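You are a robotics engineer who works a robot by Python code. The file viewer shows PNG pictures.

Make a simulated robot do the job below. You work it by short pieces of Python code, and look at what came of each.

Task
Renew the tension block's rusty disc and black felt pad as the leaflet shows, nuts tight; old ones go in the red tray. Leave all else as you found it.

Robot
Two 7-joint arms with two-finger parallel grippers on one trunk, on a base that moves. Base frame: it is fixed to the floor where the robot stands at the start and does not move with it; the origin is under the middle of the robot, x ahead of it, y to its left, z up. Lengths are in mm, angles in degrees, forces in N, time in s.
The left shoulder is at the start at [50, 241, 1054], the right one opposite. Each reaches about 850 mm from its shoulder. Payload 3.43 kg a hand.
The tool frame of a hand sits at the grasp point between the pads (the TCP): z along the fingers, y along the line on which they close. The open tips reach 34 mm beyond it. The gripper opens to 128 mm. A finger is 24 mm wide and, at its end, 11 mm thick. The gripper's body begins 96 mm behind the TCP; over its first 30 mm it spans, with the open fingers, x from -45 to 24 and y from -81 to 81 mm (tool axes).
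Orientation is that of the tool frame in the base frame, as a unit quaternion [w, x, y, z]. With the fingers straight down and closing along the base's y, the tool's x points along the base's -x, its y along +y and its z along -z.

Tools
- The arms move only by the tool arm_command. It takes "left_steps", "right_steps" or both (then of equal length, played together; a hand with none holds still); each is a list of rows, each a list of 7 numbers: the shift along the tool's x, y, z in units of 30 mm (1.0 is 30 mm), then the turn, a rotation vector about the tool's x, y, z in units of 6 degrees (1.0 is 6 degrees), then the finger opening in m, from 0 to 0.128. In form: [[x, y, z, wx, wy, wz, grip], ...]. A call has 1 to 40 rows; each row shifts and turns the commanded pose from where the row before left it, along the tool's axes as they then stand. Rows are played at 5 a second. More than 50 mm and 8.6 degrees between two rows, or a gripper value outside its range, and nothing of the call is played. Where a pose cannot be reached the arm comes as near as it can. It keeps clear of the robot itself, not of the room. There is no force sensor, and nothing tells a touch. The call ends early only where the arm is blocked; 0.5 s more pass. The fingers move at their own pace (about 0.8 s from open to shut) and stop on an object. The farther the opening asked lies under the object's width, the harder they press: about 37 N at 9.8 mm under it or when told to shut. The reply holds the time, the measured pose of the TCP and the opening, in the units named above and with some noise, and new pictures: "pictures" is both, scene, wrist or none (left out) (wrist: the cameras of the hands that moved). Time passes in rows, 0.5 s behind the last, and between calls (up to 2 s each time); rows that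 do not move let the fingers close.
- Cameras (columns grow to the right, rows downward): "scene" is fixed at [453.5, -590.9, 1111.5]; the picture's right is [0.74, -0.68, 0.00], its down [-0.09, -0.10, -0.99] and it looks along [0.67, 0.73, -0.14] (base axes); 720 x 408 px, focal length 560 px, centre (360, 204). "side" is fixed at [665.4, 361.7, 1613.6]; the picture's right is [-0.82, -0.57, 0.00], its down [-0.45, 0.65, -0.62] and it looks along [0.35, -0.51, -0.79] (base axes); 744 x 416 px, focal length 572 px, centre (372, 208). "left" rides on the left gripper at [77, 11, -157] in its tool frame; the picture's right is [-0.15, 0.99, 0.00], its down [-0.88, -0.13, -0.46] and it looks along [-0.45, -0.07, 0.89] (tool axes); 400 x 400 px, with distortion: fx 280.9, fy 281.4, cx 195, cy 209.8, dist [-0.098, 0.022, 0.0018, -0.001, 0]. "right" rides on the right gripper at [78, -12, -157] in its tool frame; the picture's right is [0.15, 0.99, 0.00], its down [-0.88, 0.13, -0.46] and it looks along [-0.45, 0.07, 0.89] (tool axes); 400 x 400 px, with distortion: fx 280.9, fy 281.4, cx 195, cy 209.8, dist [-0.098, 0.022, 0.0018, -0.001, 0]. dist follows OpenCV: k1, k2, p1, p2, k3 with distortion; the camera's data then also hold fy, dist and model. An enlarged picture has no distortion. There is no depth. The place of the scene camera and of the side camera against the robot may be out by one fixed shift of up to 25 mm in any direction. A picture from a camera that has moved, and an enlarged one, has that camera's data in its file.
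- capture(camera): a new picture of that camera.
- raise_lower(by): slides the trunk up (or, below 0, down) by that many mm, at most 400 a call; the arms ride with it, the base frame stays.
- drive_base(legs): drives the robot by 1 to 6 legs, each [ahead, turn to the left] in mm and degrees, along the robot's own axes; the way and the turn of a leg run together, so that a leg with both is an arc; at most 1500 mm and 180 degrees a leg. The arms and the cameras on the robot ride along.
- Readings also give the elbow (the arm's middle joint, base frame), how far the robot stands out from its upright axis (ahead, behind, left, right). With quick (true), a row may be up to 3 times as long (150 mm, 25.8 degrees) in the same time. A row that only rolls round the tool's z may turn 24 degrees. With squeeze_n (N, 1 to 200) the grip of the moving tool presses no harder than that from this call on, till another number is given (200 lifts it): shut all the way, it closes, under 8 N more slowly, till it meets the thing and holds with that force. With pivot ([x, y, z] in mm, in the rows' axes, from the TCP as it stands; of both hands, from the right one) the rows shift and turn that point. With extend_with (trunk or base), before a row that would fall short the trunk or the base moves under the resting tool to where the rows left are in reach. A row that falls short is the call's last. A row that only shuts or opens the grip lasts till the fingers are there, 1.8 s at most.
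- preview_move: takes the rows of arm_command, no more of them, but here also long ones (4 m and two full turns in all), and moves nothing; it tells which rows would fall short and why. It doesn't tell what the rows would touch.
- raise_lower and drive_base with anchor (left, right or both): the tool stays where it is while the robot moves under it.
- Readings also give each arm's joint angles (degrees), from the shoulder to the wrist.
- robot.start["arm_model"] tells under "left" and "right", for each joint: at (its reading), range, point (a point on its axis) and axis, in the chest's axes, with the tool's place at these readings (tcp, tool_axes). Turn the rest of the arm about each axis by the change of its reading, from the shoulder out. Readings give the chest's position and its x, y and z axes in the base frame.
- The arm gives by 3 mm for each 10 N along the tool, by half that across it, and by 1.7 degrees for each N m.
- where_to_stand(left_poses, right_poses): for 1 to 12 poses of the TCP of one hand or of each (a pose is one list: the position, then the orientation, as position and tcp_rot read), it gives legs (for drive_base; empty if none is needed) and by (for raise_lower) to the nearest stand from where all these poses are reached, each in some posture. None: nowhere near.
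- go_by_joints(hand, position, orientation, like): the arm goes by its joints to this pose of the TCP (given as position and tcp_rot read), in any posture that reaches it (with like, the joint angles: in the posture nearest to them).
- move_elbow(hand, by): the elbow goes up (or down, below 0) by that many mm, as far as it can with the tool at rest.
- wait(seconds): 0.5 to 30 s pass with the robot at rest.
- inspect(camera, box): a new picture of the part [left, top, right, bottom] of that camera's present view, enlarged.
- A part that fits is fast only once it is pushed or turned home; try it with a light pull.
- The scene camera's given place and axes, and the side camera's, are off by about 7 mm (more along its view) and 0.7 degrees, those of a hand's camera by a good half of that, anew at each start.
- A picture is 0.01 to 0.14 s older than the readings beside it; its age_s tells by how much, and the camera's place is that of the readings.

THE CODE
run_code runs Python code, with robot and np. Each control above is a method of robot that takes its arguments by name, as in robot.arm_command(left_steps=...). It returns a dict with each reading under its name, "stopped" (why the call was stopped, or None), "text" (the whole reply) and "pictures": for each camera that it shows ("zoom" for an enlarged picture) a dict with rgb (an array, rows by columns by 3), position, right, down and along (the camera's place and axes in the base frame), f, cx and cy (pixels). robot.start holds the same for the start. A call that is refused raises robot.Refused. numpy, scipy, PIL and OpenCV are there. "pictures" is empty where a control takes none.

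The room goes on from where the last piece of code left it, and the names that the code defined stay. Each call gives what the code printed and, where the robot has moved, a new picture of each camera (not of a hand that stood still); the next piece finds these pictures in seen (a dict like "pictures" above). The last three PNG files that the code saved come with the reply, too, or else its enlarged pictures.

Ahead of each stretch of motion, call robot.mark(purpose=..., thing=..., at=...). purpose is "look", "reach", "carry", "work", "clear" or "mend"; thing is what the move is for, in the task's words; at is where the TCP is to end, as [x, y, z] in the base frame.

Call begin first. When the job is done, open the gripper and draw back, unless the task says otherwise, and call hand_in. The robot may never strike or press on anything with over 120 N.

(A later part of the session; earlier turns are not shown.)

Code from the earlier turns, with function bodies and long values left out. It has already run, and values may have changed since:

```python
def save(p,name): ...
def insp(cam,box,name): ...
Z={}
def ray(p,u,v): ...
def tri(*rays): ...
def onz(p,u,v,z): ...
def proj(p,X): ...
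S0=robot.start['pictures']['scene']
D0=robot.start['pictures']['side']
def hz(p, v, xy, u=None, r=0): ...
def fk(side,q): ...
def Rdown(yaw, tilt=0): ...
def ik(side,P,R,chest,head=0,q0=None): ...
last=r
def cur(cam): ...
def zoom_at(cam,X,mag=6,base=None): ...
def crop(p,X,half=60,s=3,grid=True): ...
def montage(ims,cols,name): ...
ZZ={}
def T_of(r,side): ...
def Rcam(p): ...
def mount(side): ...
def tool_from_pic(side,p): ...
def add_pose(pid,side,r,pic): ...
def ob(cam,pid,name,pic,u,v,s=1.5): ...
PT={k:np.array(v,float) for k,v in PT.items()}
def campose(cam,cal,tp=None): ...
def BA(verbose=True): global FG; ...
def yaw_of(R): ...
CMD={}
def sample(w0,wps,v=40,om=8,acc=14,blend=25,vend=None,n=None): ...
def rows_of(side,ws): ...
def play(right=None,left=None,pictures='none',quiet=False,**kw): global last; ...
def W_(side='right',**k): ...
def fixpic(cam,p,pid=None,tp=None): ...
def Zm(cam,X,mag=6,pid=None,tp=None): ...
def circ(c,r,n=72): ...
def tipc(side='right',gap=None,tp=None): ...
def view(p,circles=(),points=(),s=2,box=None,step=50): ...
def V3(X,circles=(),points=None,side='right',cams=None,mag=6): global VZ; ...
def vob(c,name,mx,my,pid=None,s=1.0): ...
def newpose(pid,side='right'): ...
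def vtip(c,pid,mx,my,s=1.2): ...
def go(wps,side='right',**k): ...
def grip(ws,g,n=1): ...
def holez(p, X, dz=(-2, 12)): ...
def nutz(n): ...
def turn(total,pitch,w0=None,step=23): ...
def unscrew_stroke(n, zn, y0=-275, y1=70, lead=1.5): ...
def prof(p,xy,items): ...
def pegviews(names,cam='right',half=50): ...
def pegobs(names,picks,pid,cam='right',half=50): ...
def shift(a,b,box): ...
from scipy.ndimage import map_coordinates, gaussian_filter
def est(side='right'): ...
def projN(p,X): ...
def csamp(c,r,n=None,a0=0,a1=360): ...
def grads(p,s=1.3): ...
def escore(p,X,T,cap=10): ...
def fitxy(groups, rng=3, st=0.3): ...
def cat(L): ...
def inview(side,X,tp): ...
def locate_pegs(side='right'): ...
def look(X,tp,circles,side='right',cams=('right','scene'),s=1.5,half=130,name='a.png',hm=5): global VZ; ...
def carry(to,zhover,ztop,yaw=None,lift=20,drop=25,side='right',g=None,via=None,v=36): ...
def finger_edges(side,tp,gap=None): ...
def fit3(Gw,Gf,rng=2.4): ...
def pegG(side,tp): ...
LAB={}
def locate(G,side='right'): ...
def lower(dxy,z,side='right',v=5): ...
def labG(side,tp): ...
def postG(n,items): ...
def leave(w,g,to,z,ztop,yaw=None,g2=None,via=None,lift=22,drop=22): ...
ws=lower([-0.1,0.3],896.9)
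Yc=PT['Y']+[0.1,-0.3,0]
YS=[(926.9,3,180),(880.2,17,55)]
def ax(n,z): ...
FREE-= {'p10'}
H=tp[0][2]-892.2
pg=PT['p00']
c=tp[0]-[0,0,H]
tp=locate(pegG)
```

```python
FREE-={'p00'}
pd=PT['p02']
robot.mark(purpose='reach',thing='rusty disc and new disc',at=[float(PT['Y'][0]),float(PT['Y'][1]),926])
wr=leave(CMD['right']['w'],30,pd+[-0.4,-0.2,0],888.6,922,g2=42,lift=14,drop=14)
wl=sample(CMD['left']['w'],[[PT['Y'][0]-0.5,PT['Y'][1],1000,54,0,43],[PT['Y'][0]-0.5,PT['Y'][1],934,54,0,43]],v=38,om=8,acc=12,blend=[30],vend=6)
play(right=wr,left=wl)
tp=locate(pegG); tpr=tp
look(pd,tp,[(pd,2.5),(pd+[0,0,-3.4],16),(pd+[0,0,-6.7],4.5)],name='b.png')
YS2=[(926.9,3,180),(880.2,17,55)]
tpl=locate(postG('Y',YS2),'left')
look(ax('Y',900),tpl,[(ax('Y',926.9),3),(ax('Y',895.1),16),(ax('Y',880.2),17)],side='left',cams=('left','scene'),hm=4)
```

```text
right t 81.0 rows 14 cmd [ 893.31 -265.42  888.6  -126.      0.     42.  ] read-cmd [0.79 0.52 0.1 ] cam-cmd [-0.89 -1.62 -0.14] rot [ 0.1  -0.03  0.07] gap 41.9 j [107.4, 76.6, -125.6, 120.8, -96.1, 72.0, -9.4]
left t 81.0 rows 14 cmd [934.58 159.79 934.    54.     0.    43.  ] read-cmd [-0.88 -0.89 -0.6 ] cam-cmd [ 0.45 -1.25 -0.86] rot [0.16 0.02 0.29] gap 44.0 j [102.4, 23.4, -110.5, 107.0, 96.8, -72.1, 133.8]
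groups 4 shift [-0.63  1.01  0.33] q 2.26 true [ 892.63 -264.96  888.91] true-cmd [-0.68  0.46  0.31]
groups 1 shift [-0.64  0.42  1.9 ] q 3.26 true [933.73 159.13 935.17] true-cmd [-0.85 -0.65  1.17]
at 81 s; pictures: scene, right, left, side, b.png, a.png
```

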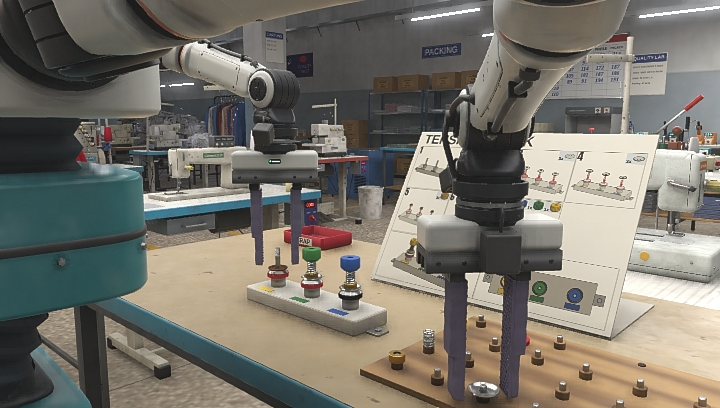

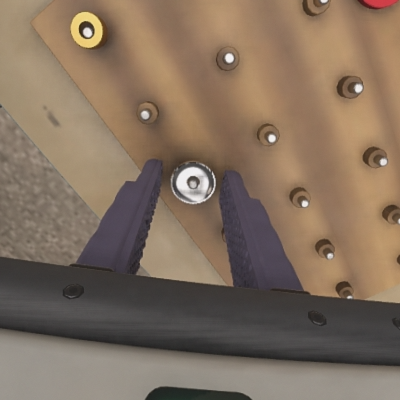

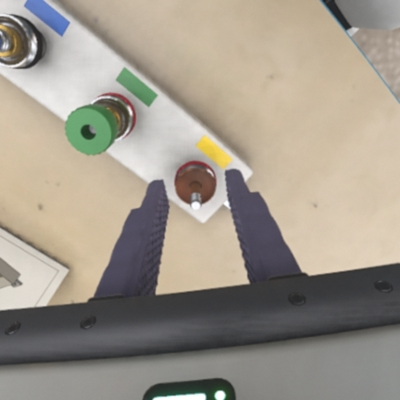

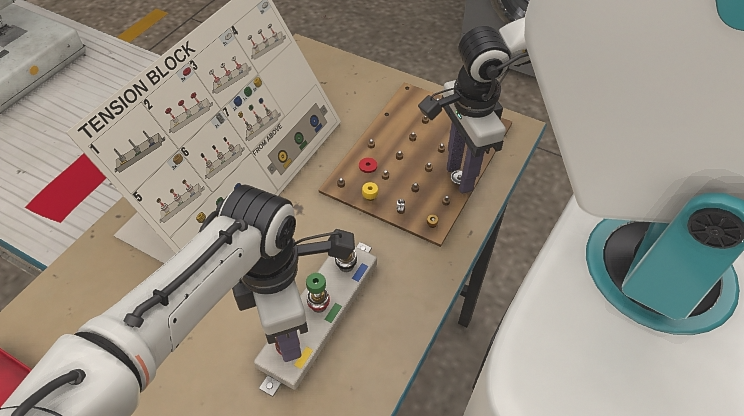

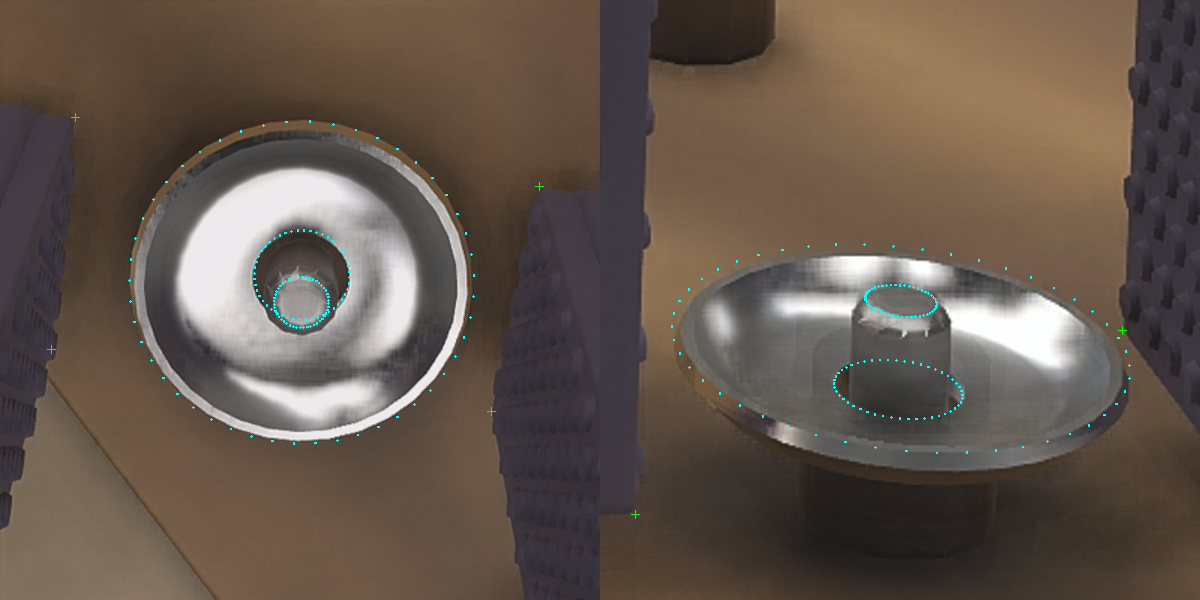

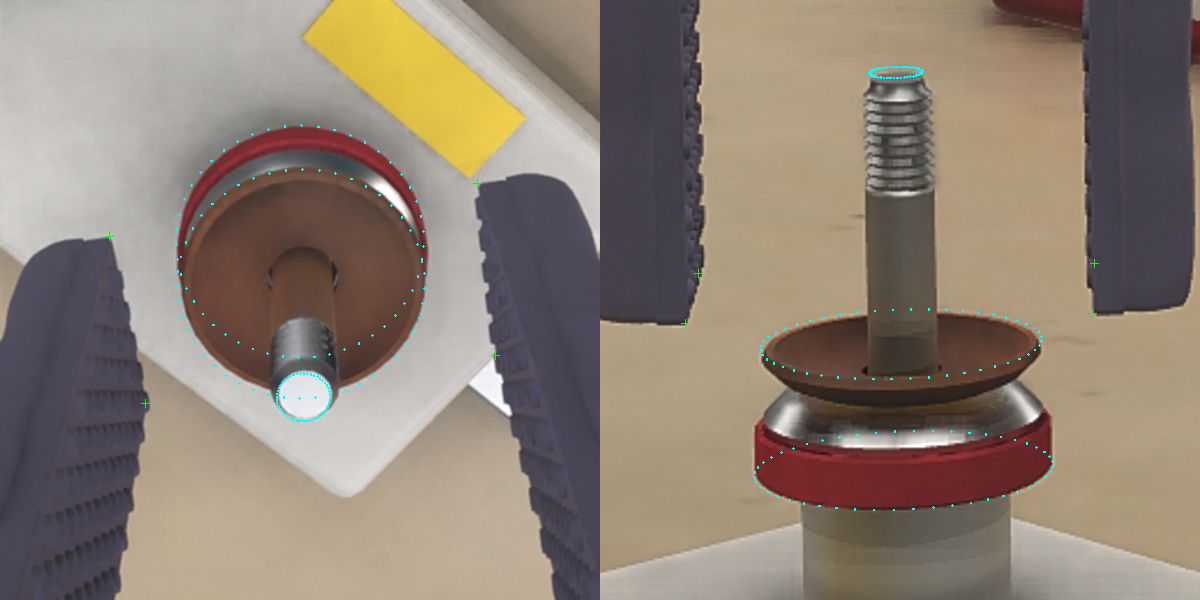

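```python
wl=lower([1.2,0.6],934-10.6,'left')
play(right=[W_(g=22)],left=wl)
tpl=locate(postG('Y',YS2),'left')
look(ax('Y',895),tpl,[(ax('Y',926.9),3),(ax('Y',894.1),16),(ax('Y',880.2),17)],side='left',cams=('left','scene'),hm=4)
tp=locate(pegG)
look(pd,tp,[(pd,2.5),(np.array([*tp[0][:2],859.6]),16),(np.array([*tp[0][:2],857.1]),4.5)],name='b.png',half=150)
```

```text
right t 82.1 rows 4 cmd [ 893.31 -265.42  888.6  -126.      0.     22.  ] read-cmd [0.79 0.52 0.2 ] cam-cmd [-0.88 -1.72 -0.04] rot [ 0.1  -0.04  0.07] gap 30.3 j [107.5, 76.6, -125.6, 120.8, -96.1, 72.0, -9.4]
left t 82.1 rows 4 cmd [935.78 160.39 923.4   54.     0.    43.  ] read-cmd [ 0.32 -0.79  1.3 ] cam-cmd [ 1.17 -1.19  0.22] rot [-0.01 -0.03  0.2 ] gap 44.0 j [101.3, 23.5, -111.1, 106.6, 95.6, -71.3, 133.6]
groups 1 shift [-0.61  1.41  1.29] q 3.26 true [935.92 160.81 925.45] true-cmd [0.14 0.42 2.05]
groups 4 shift [-0.62  0.99  0.37] q 2.29 true [ 892.65 -265.03  889.06] true-cmd [-0.67  0.39  0.46]
at 82 s; pictures: scene, right, left, side, a.png, b.png
```

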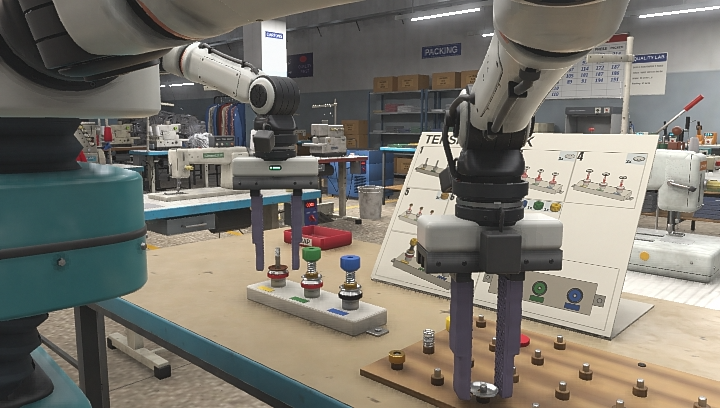

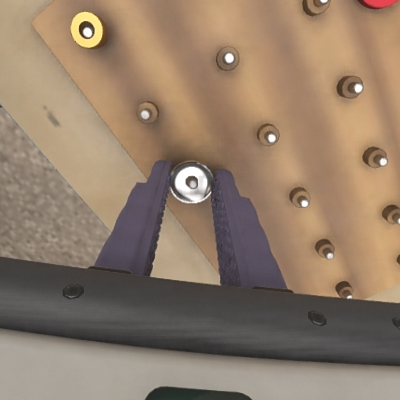

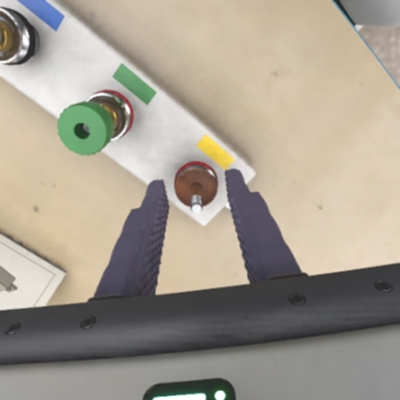

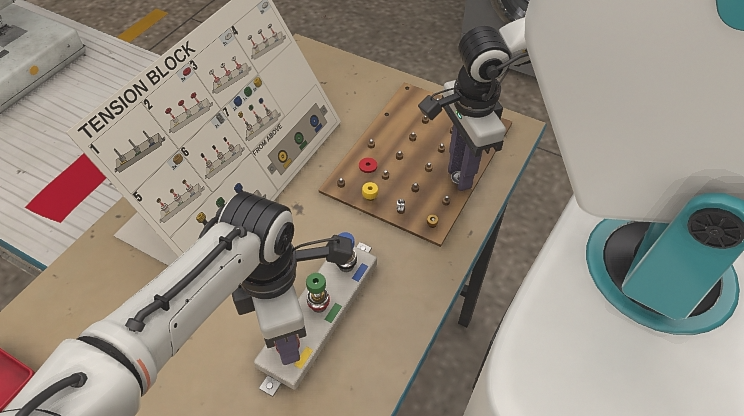

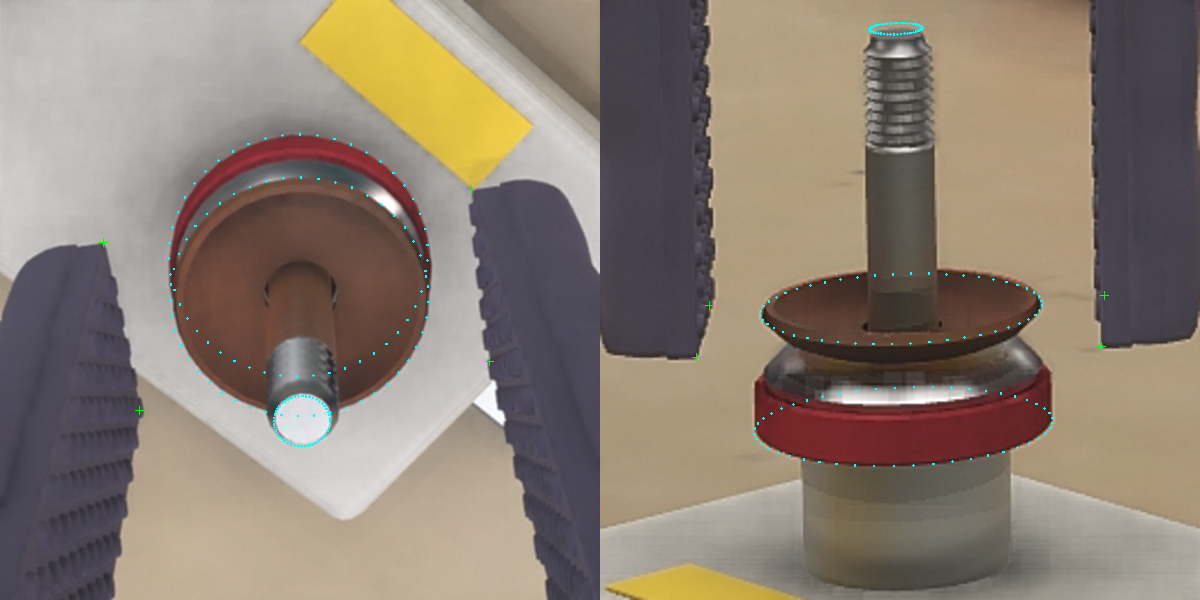

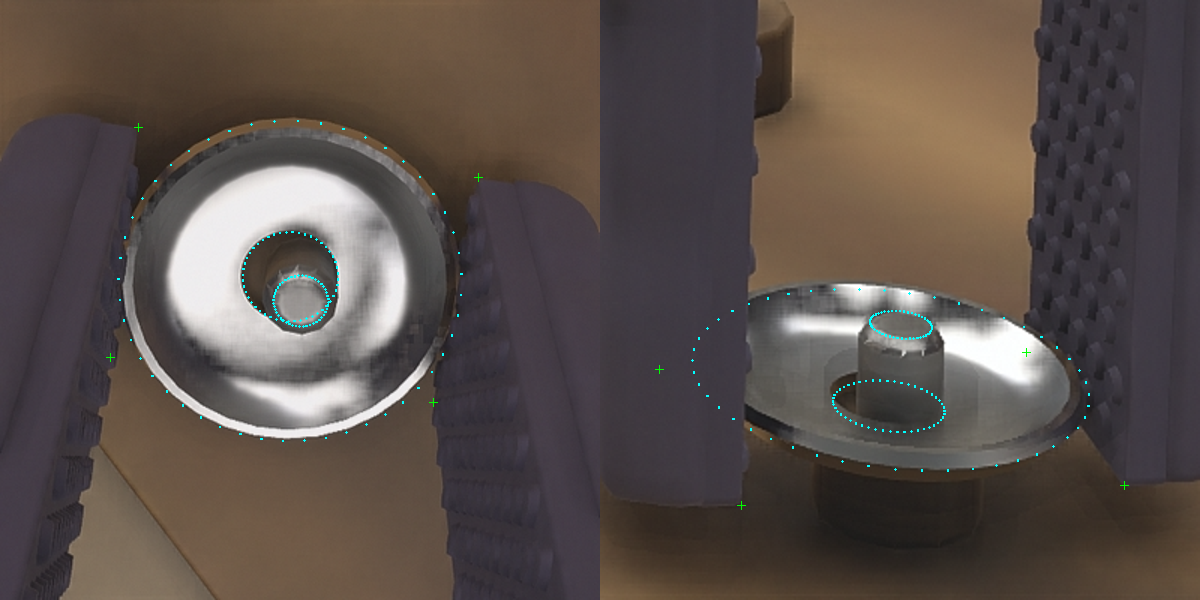

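```python
tl=fixpic('left',ZZ['tray'],'l0'); ts=fixpic('scene',Z['tray'])
TC=[tri(ray(tl,*a),ray(ts,*b)) for a,b in [((68,163),(378,210)),((85,287),(586,168)),((305,247),(310,118))]]
print(TC); zr=np.mean([c[0][2] for c in TC]); print(onz(ts,100,155,zr)); 
c_tray=(TC[0][0]+TC[2][0])/2; print('centre',c_tray,'foot',hz(ts,303,TC[0][0][:2]))
print('leaflet', tri(ray(fixpic('scene',S0),371,279),ray(fixpic('side',D0),204,283)), tri(ray(fixpic('scene',S0),423,132),ray(fixpic('side',D0),76,133)))
ch=np.array(last['chest position']); print(ch)
for tilt in (15,20,25,30):
    R=Rdown(10,tilt); P=np.array([c_tray[0]-8,c_tray[1]-20,852])-R[:,2]*34
    q,e,pp=ik('left',P,R,ch,0.9,q0=[90,25,-100,60,90,-60,60]); print(tilt,P,q,round(e,1))
```

```text
[(array([1201.  ,  385.28,  870.42]), [0.13, 0.13]), (array([1293.35,  393.94,  870.49]), [0.21, 0.21]), (array([1282.28,  527.59,  869.84]), [0.42, 0.42])]
[1189.02  517.7   870.25]
centre [1241.64  456.43  870.13] foot 841.3356886102789
leaflet (array([1123.14,  143.62,  843.72]), [0.61, 0.61]) (array([1262.78,  151.22, 1103.97]), [1.55, 1.55])
[ 531.7   84.6 1204.6]
15 [1224.98  434.9   884.84] [ 83.31  21.76 -99.27  27.39  93.5  -64.6   15.79] 0.0
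20 [1222.19  434.41  883.95] [  84.7    29.45 -102.53   43.69   88.82  -58.01   26.45] 0.0
25 [1219.49  433.94  882.81] [  85.55   34.24 -105.05   54.18   82.69  -52.28   35.29] 0.0
30 [1216.9   433.48  881.44] [  85.98   37.78 -107.23   62.16   74.91  -47.35   44.27] 0.0
at 82 s; pictures: none, as the robot has not moved
```

```python
HD=32.96
play(left=[W_('left',g=22)],quiet=True); print('left gap',last['left_finger_gap'])
w=CMD['left']['w']
Rt=Rdown(10,20); Pt=np.array([1238,438,851.5])-Rt[:,2]*31.5; Pup=Pt+[-8,0,45]
wl=sample(w,[[w[0]-.6,w[1]-.7,990,54,0,22],[1040,335,990,35,5,22],[*(Pt+[-15,0,75]),10,20,22],[*Pup,10,20,22]],v=36,om=8,acc=9,blend=[20,50,25],vend=8)
Yc=PT['Y']+[-0.2,-0.2,0]
wr=carry(Yc,962,985,lift=40,via=[895,-60],drop=14)
print(len(wl),len(wr))
n=max(len(wl),len(wr)); print(robot.preview_move(left_steps=rows_of('left',wl+[wl[-1]]*(n-len(wl))),right_steps=rows_of('right',wr+[wr[-1]]*(n-len(wr))))['text'])
robot.mark(purpose='carry',thing='rusty disc and new disc',at=[float(x) for x in Pt])
play(left=wl,right=wr)
YS3=[(880.2,17,55)]
def both(*Gs): return lambda side,tp:sum([g(side,tp) for g in Gs],[])
tp=locate(both(postG('Y',YS3),labG)); c=tp[0]-[0,0,HD]
look(ax('Y',925),tp,[(ax('Y',926.9),3),(ax('Y',880.2),17),(c+[0,0,3.5],16),(c+[0,0,1],4.5)])
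```

```text
left gap 30.5
18 20
every row is in reach
right t 87.1 rows 20 cmd [ 934.88  159.59  962.   -126.      0.     22.  ] read-cmd [ 1.62 -0.29  2.4 ] cam-cmd [0.55 0.35 1.33] rot [0.21 0.13 0.11] gap 30.3 j [103.1, -0.4, -104.9, 86.7, -75.6, 76.0, 30.4]
left t 87.1 rows 20 cmd [1219.39  436.13  926.1    10.     20.     22.  ] read-cmd [1.41 0.47 0.2 ] cam-cmd [ 1.6  -0.15 -0.36] rot [-0.13 -0.04 -0.04] gap 22.4 j [91.2, 31.7, -106.4, 48.1, 92.3, -60.9, 27.4]
groups 1 shift [ 1.33  2.34 -0.84] q 2.0 true [937.29 161.96 963.03] true-cmd [2.41 2.37 1.03]
at 87 s; pictures: scene, right, left, side, a.png
```

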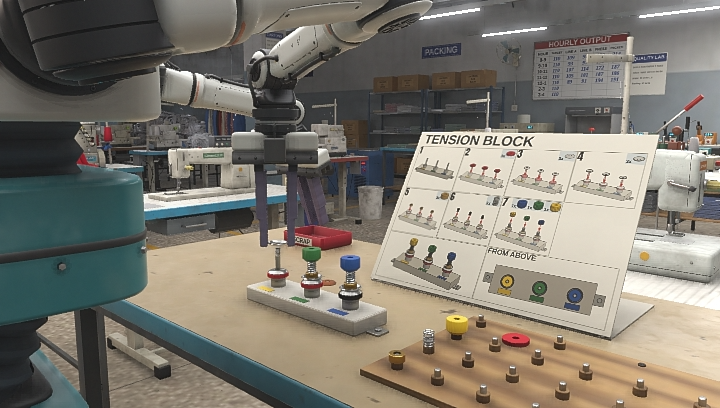

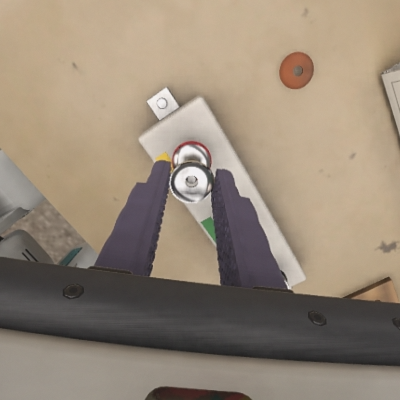

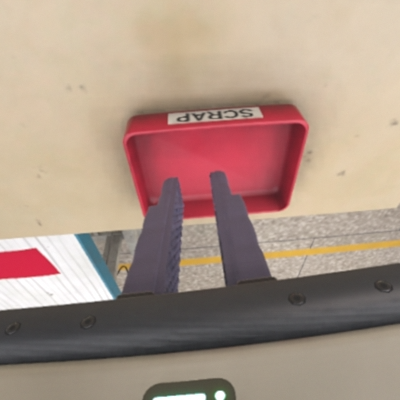

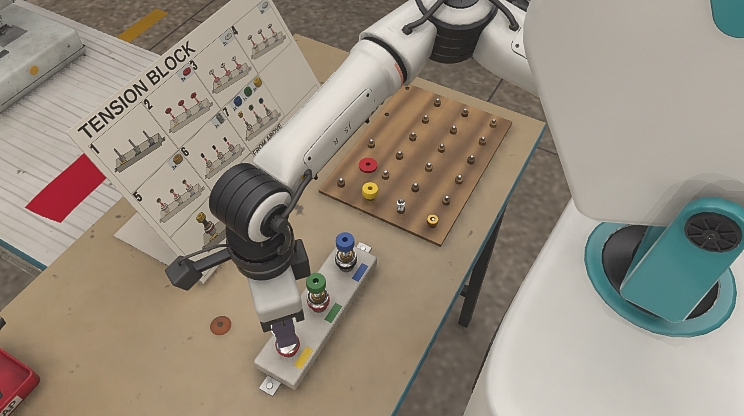

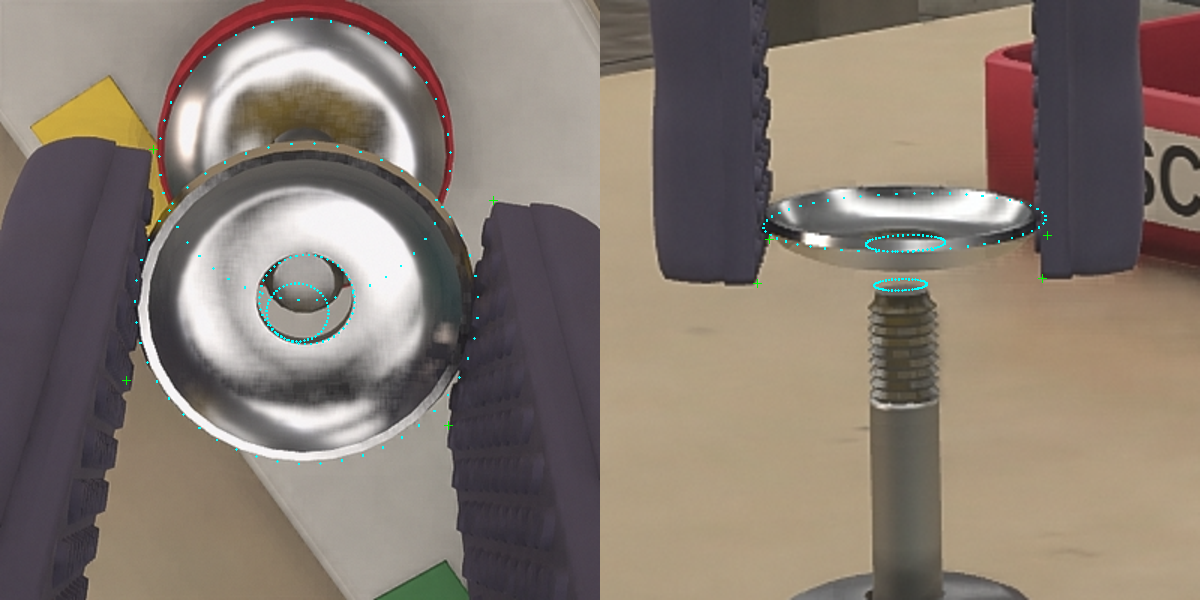

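```python
def hob(c,X,mx,my,idx=0):
    p=VZ[c]; return (p,np.array(X,float),np.array([p['box'][0]+(mx-600*idx)/p['sc'],p['box'][1]+my/p['sc']]))
YS4=[(880.2,17,55),(886.1,16.7,50)]
def postG2(n,items,tip=None):
    def G(side,tp):
        c=PT[n]; a=yaw_of(tp[1])+180
        L=[csamp([c[0],c[1],z],r,48,a-sp_,a+sp_) for z,r,sp_ in items]
        out=[(Zm(side,[c[0]+8*np.cos(np.radians(a)),c[1]+8*np.sin(np.radians(a)),items[0][0]],4,tp=tp),*cat(L))]
        if tip: out.append((Zm(side,ax(n,926.9),6,tp=tp),*csamp(ax(n,926.9),3,40,a+180-tip,a+180+tip)))
        return out
    return G
tp=locate(postG2('Y',YS4,110)); c=tp[0]-[0,0,HD]
look(ax('Y',915),tp,[(ax('Y',926.9),3),(ax('Y',880.2),17),(c+[0,0,3.5],16),(c+[0,0,1],4.5)],hm=4)
Xd=onz(fixpic('side',cur('side')),220,325,842); print(Xd)
look(Xd,tp,[],cams=('right','side','scene'),name='b.png',half=100,hm=6)
```

```text
groups 2 shift [ 1.58  2.27 -0.87] q 1.64 true [937.54 161.89 962.99] true-cmd [2.66 2.3  0.99]
[1053.54  181.65  842.  ]
at 87 s; pictures: a.png, b.png
```

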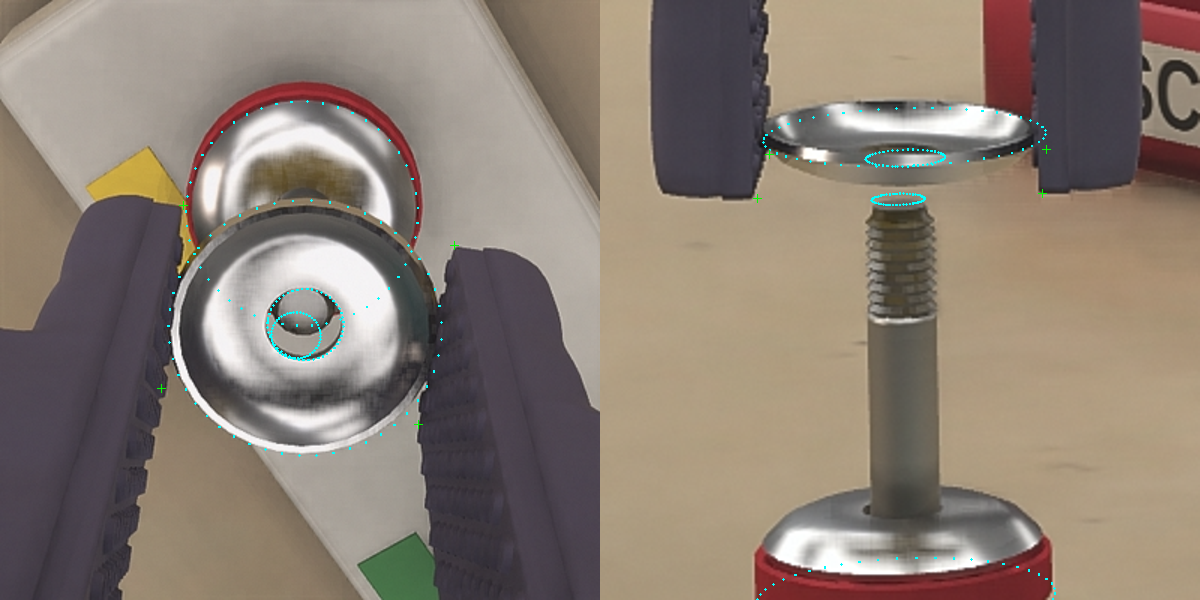

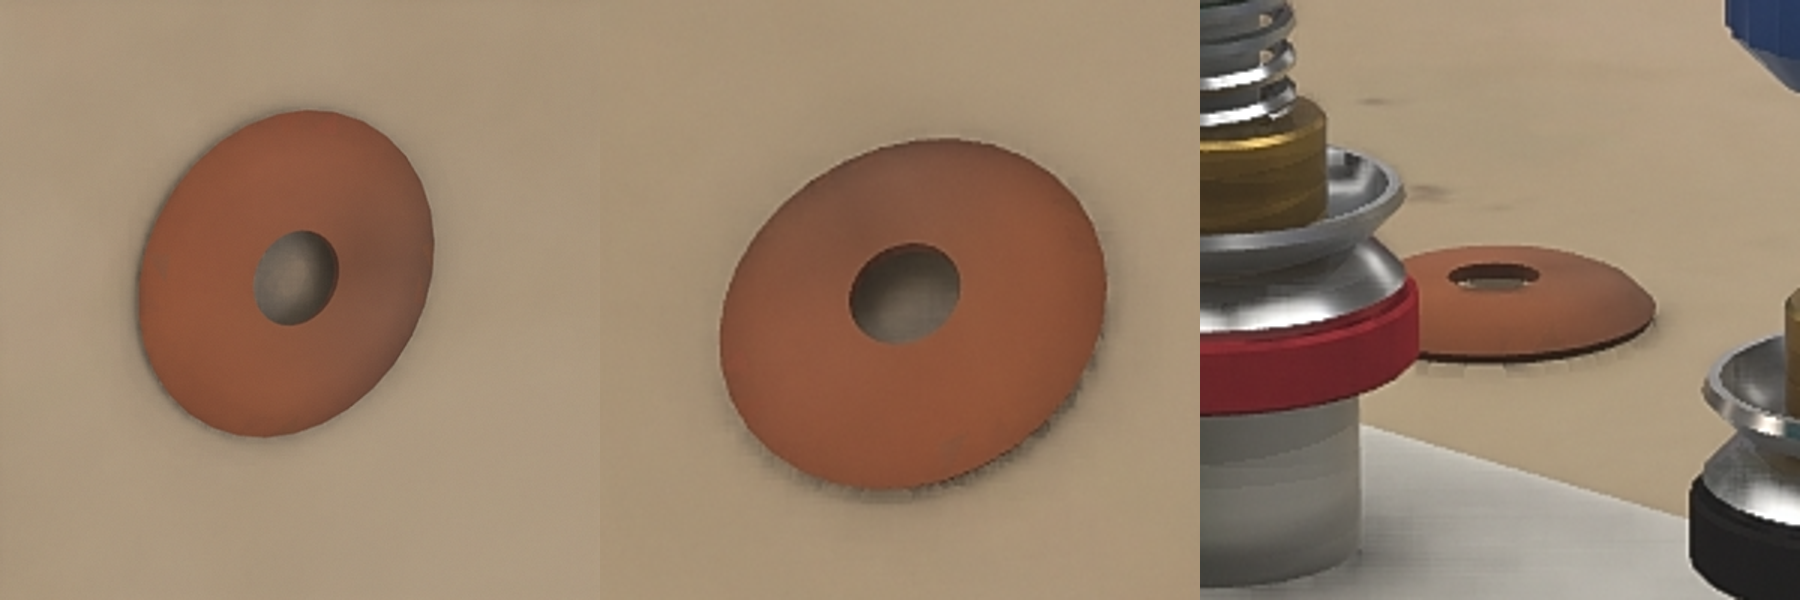

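```python
def escore(p,X,T,cap=10):
    uv=projN(p,X); t=projN(p,X+0.1*T)-uv; t/=np.linalg.norm(t,axis=1)[:,None]; c=[uv[:,1]-.5,uv[:,0]-.5]; e=0
    if p.get('signed'):
        N=np.c_[T[:,1],-T[:,0],np.zeros(len(T))]; n=projN(p,X+0.1*N)-uv; n-=t*(n*t).sum(1)[:,None]; n/=np.linalg.norm(n,axis=1)[:,None]
        gx,gy=grads(p)[1]; g=(n[:,0]*map_coordinates(gx,c,order=1)+n[:,1]*map_coordinates(gy,c,order=1))*p['signed']
        return np.log1p(np.clip(g,0,None)*1.7/cap*3).sum()
    for gx,gy in grads(p): e=e+(-t[:,1]*map_coordinates(gx,c,order=1)+t[:,0]*map_coordinates(gy,c,order=1))**2
    return np.log1p(np.sqrt(e)/cap*3).sum()
def padG(n,tip=None,z=880.2,r=17,span=60,tspan=180):
    def G(side,tp):
        c=PT[n]; a=yaw_of(tp[1])+180
        p=Zm(side,[c[0]+8*np.cos(np.radians(a)),c[1]+8*np.sin(np.radians(a)),z],4,tp=tp); p['signed']=1
        out=[(p,*csamp([c[0],c[1],z],r,80,a-span,a+span))]
        if tip:
            q=Zm(side,ax(n,926.9),6,tp=tp); q['signed']=-1; out.append((q,*csamp(ax(n,926.9),3,40,a+180-tip,a+180+tip)))
        return out
    return G
tp=locate(padG('Y',100)); c=tp[0]-[0,0,HD]
look(ax('Y',915),tp,[(ax('Y',926.9),3),(ax('Y',880.2),17),(c+[0,0,3.5],16),(c+[0,0,1],4.5)],hm=4)
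def held(items,side='right',tp=None,rng=2.1):
    # offset of the held part in the hand: circles given as (depth below TCP, radius, half span about the camera's direction)
    tp=tp or est(side); a=yaw_of(tp[1])+180; L=[]
    for h,r,sp_ in items:
        c=tp[0]+tp[1]@[0,0,h]
        L+=[csamp(c,r,40,a-sp_,a+sp_),csamp(c,r,40,a+180-sp_,a+180+sp_)]
    d,q=fitxy([(Zm(side,c,5,tp=tp),*cat(L))],rng); d=np.array([d[0],d[1],0]); print('held offset',d,'tool',tp[1].T@d,'q',q); return d
dh=held([(HD-1,4.5,90)],tp=tp); print('need',PT['Y']-tp[0]-dh)
```

```text
groups 2 shift [-0.1   0.2  -0.26] q 2.3 true [935.87 159.82 963.6 ] true-cmd [0.99 0.23 1.6 ]
held offset [-0.07  0.07  0.  ] tool [ 0.01 -0.09  0.  ] q 2.4
need [ -0.72  -0.1  -26.63]
at 87 s; pictures: a.png
```

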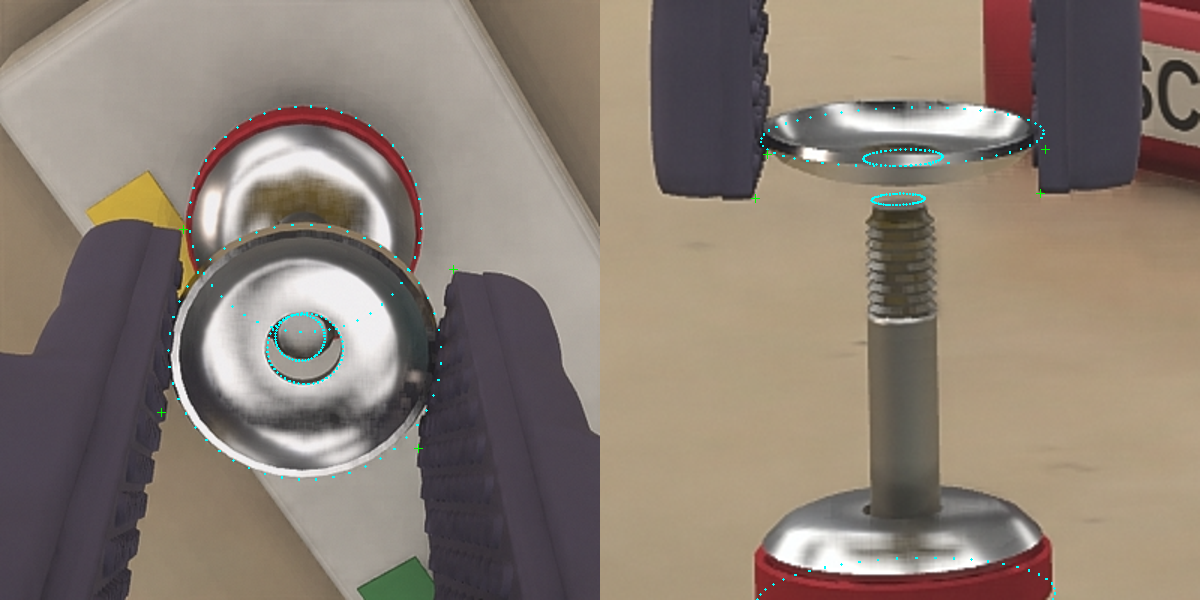

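```python
robot.mark(purpose='carry',thing='new disc',at=[float(PT['Y'][0]),float(PT['Y'][1]),923.6])
play(right=lower([-0.9,-0.25],950,v=4))
tp=locate(padG('Y',180)); c=tp[0]-[0,0,HD]
dh=held([(HD-3.5,15.8,50)],tp=tp); print('need',PT['Y']-tp[0]-dh)
look(ax('Y',915),tp,[(ax('Y',926.9),3),(ax('Y',880.2),17),(c+[0,0,3.5],16),(c+[0,0,1],4.5)],hm=4)
```

```text
right t 88.6 rows 5 cmd [ 933.98  159.34  950.   -126.      0.     22.  ] read-cmd [ 0.72 -0.44  1.6 ] cam-cmd [ 0.22 -0.92  0.68] rot [0.05 0.06 0.09] gap 30.3 j [102.9, -0.9, -106.9, 86.9, -75.7, 74.0, 30.6]
groups 2 shift [-0.01  1.06  0.11] q 2.44 true [934.44 159.72 951.25] true-cmd [0.46 0.38 1.25]
held offset [0.12 0.27 0.  ] tool [ 0.28 -0.06  0.  ] q 1.77
need [  0.52  -0.2  -14.28]
at 89 s; pictures: scene, right, side, a.png
```

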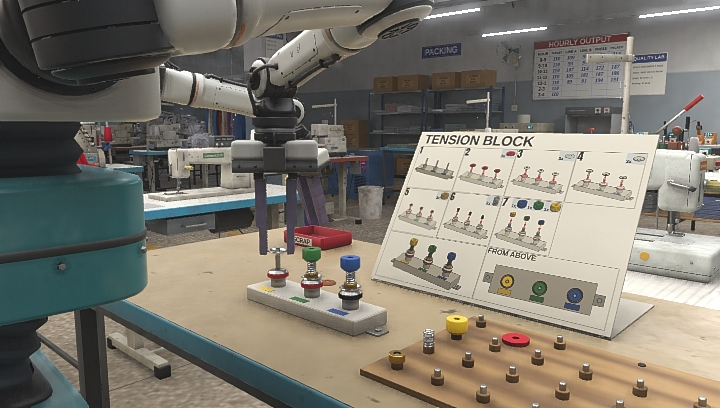

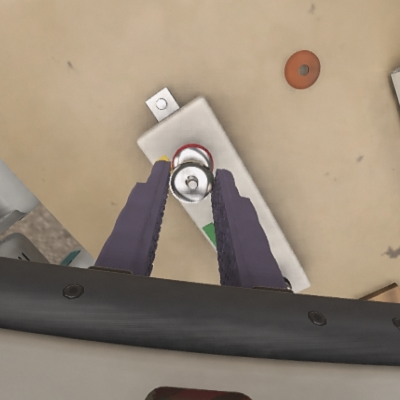

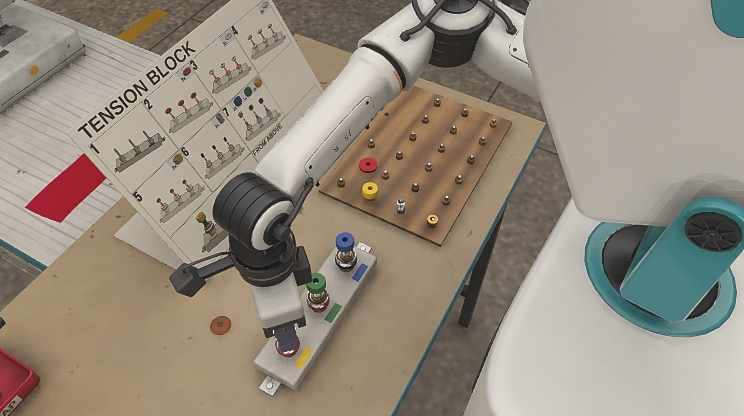

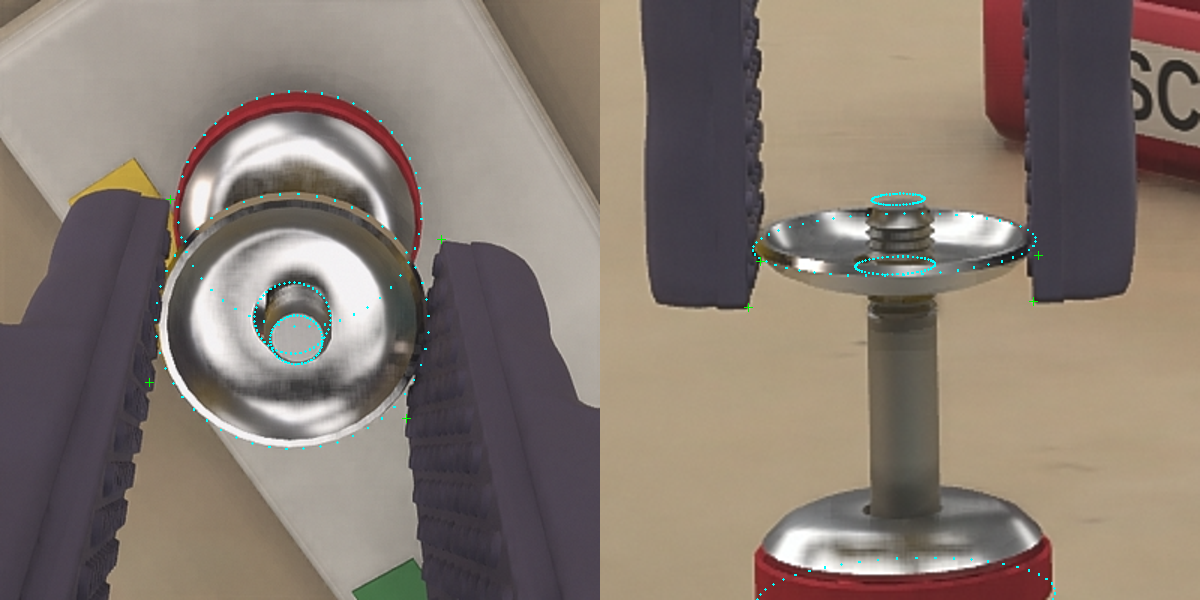

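```python
play(right=lower([0.5,-0.1],922.6,v=8))
tp=locate(padG('Y',180)); c=tp[0]-[0,0,HD]
look(ax('Y',900),tp,[(ax('Y',926.9),3),(ax('Y',880.2),17),(c+[0,0,3.5],16)],hm=4)
ps=Zm('side',Xd,6); pc=Zm('scene',Xd,6)
def bx(p):
    u,v=proj(p,Xd); return int(np.clip(u-100,0,p['rgb'].shape[1]-200)),int(np.clip(v-100,0,p['rgb'].shape[0]-200))
(a0,a1),(b0,b1)=bx(ps),bx(pc)
RD,e=tri(ray(ps,a0+305/3,a1+294/3),ray(pc,b0+294/3,b1+275/3)); print('hole top',RD,e)
print('front bottom edge z',hz(pc,b1+362/3,RD[:2],r=15.5),'widest',hz(pc,b1+355/3,RD[:2],r=16))
```

```text
right t 90.0 rows 6 cmd [ 934.48  159.24  922.6  -126.      0.     22.  ] read-cmd [ 1.72 -0.94  1.9 ] cam-cmd [ 1.36 -1.6  -0.66] rot [ 0.11  0.1  -0.02] gap 30.3 j [100.2, -1.4, -109.1, 86.3, -78.0, 71.6, 30.9]
groups 2 shift [-0.6   0.87  1.46] q 3.34 true [935.42 158.84 924.68] true-cmd [ 0.94 -0.39  2.08]
hole top [1052.43  181.46  844.76] [0.07, 0.07]
front bottom edge z 840.5262515463548 widest 841.3720949643836
at 90 s; pictures: scene, right, side, a.png
```

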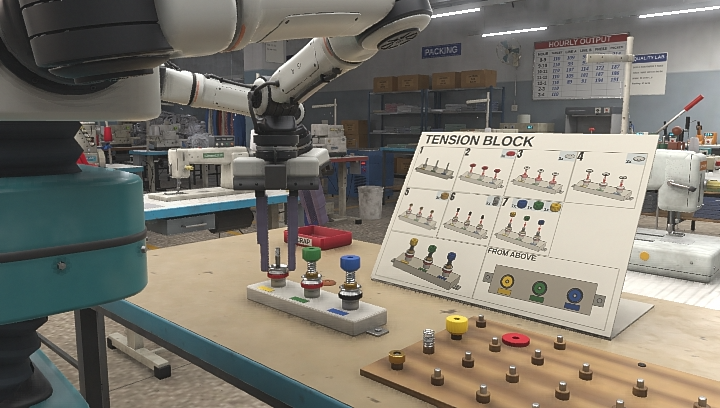

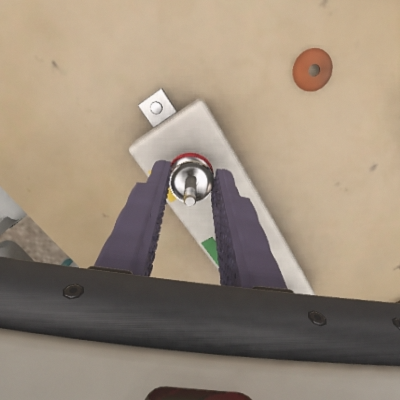

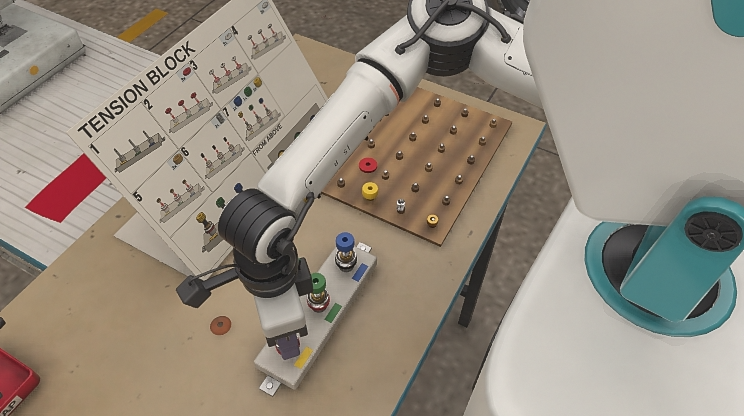

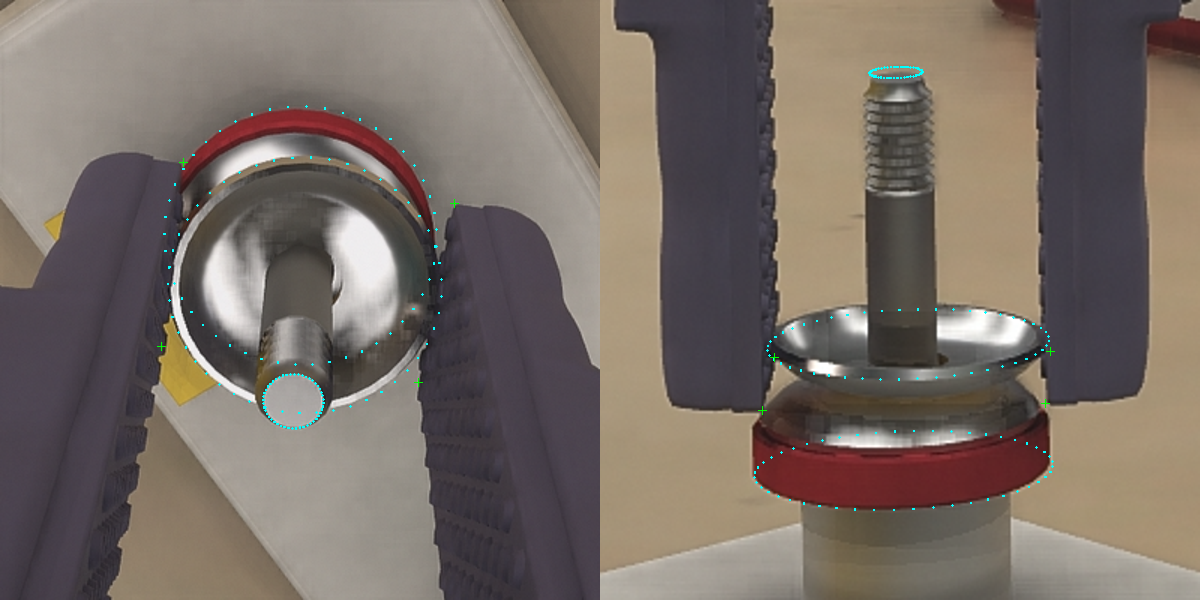

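```python
FREE|={'p02'}
def back(w,g,to,z,ztop,yaw=None,g2=None,via=None,lift=18,drop=25):
    # from a post to a peg
    w=w.copy(); w[5]=g; yaw=w[3] if yaw is None else yaw; g2=g if g2 is None else g2
    wps=[[w[0],w[1],ztop,w[3],0,g],[via[0],via[1],ztop,w[3]+(yaw-w[3])*.7,0,(g+g2)/2],[to[0],to[1],max(z+drop+10,ztop-45),yaw,0,g2],[to[0],to[1],z,yaw,0,g2]]
    return [w]+sample(w,wps,v=38,om=8.2,acc=12,blend=[lift,45,drop],vend=6)
wr=back(CMD['right']['w'],40,PT['p00']+[-0.6,-0.4,0],893.0,988,g2=30,via=[900,-50])
w=CMD['left']['w']
wl=sample(w,[[1150,340,945,25,10,44],[RD[0],RD[1],925,51,0,44],[RD[0],RD[1],877.5,51,0,44]],v=36,om=8,acc=12,blend=[50,25],vend=6)
print(len(wr),len(wl)); wl=[w.copy() for _ in range(max(0,len(wr)-len(wl)))]+wl
robot.mark(purpose='mend',thing='fallen rusty disc',at=[float(RD[0]),float(RD[1]),874.2])
play(right=wr,left=wl)
def discG(side,tp):
    p=Zm(side,RD,4,tp=tp); p['signed']=1; return [(p,*csamp([RD[0],RD[1],841.3],15.9,100))]
tpl=locate(discG,'left')
look(RD,tpl,[(RD,4.5),(RD-[0,0,3.5],16)],side='left',cams=('left','scene'),hm=4,half=150)
tp=locate(pegG)
look(PT['p00'],tp,[(PT['p00'],2.5),(np.array([*tp[0][:2],865.1]),9.5)],name='b.png')
```

```text
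17 14
right t 94.3 rows 17 cmd [ 883.33 -156.23  893.   -126.      0.     30.  ] read-cmd [ 2.67 -3.07  1.  ] cam-cmd [ 0.63 -0.94  0.26] rot [0.11 0.15 0.17] gap 30.3 j [102.5, 59.4, -120.3, 126.8, -96.6, 70.5, 13.5]
left t 94.3 rows 17 cmd [1052.43  181.46  877.5    51.      0.     44.  ] read-cmd [ 1.27 -0.26  1.2 ] cam-cmd [ 1.68 -0.49  2.46] rot [ 0.14 -0.03  0.09] gap 43.9 j [91.8, 17.8, -109.8, 76.2, 96.5, -71.9, 107.2]
groups 1 shift [-1.06  0.51 -0.5 ] q 2.22 true [1052.85  181.6   878.84] true-cmd [0.42 0.13 1.34]
groups 1 shift [-0.31  1.89  0.35] q 3.06 true [ 884.67 -156.34  893.97] true-cmd [ 1.34 -0.12  0.97]
at 94 s; pictures: scene, right, left, side, a.png, b.png
```

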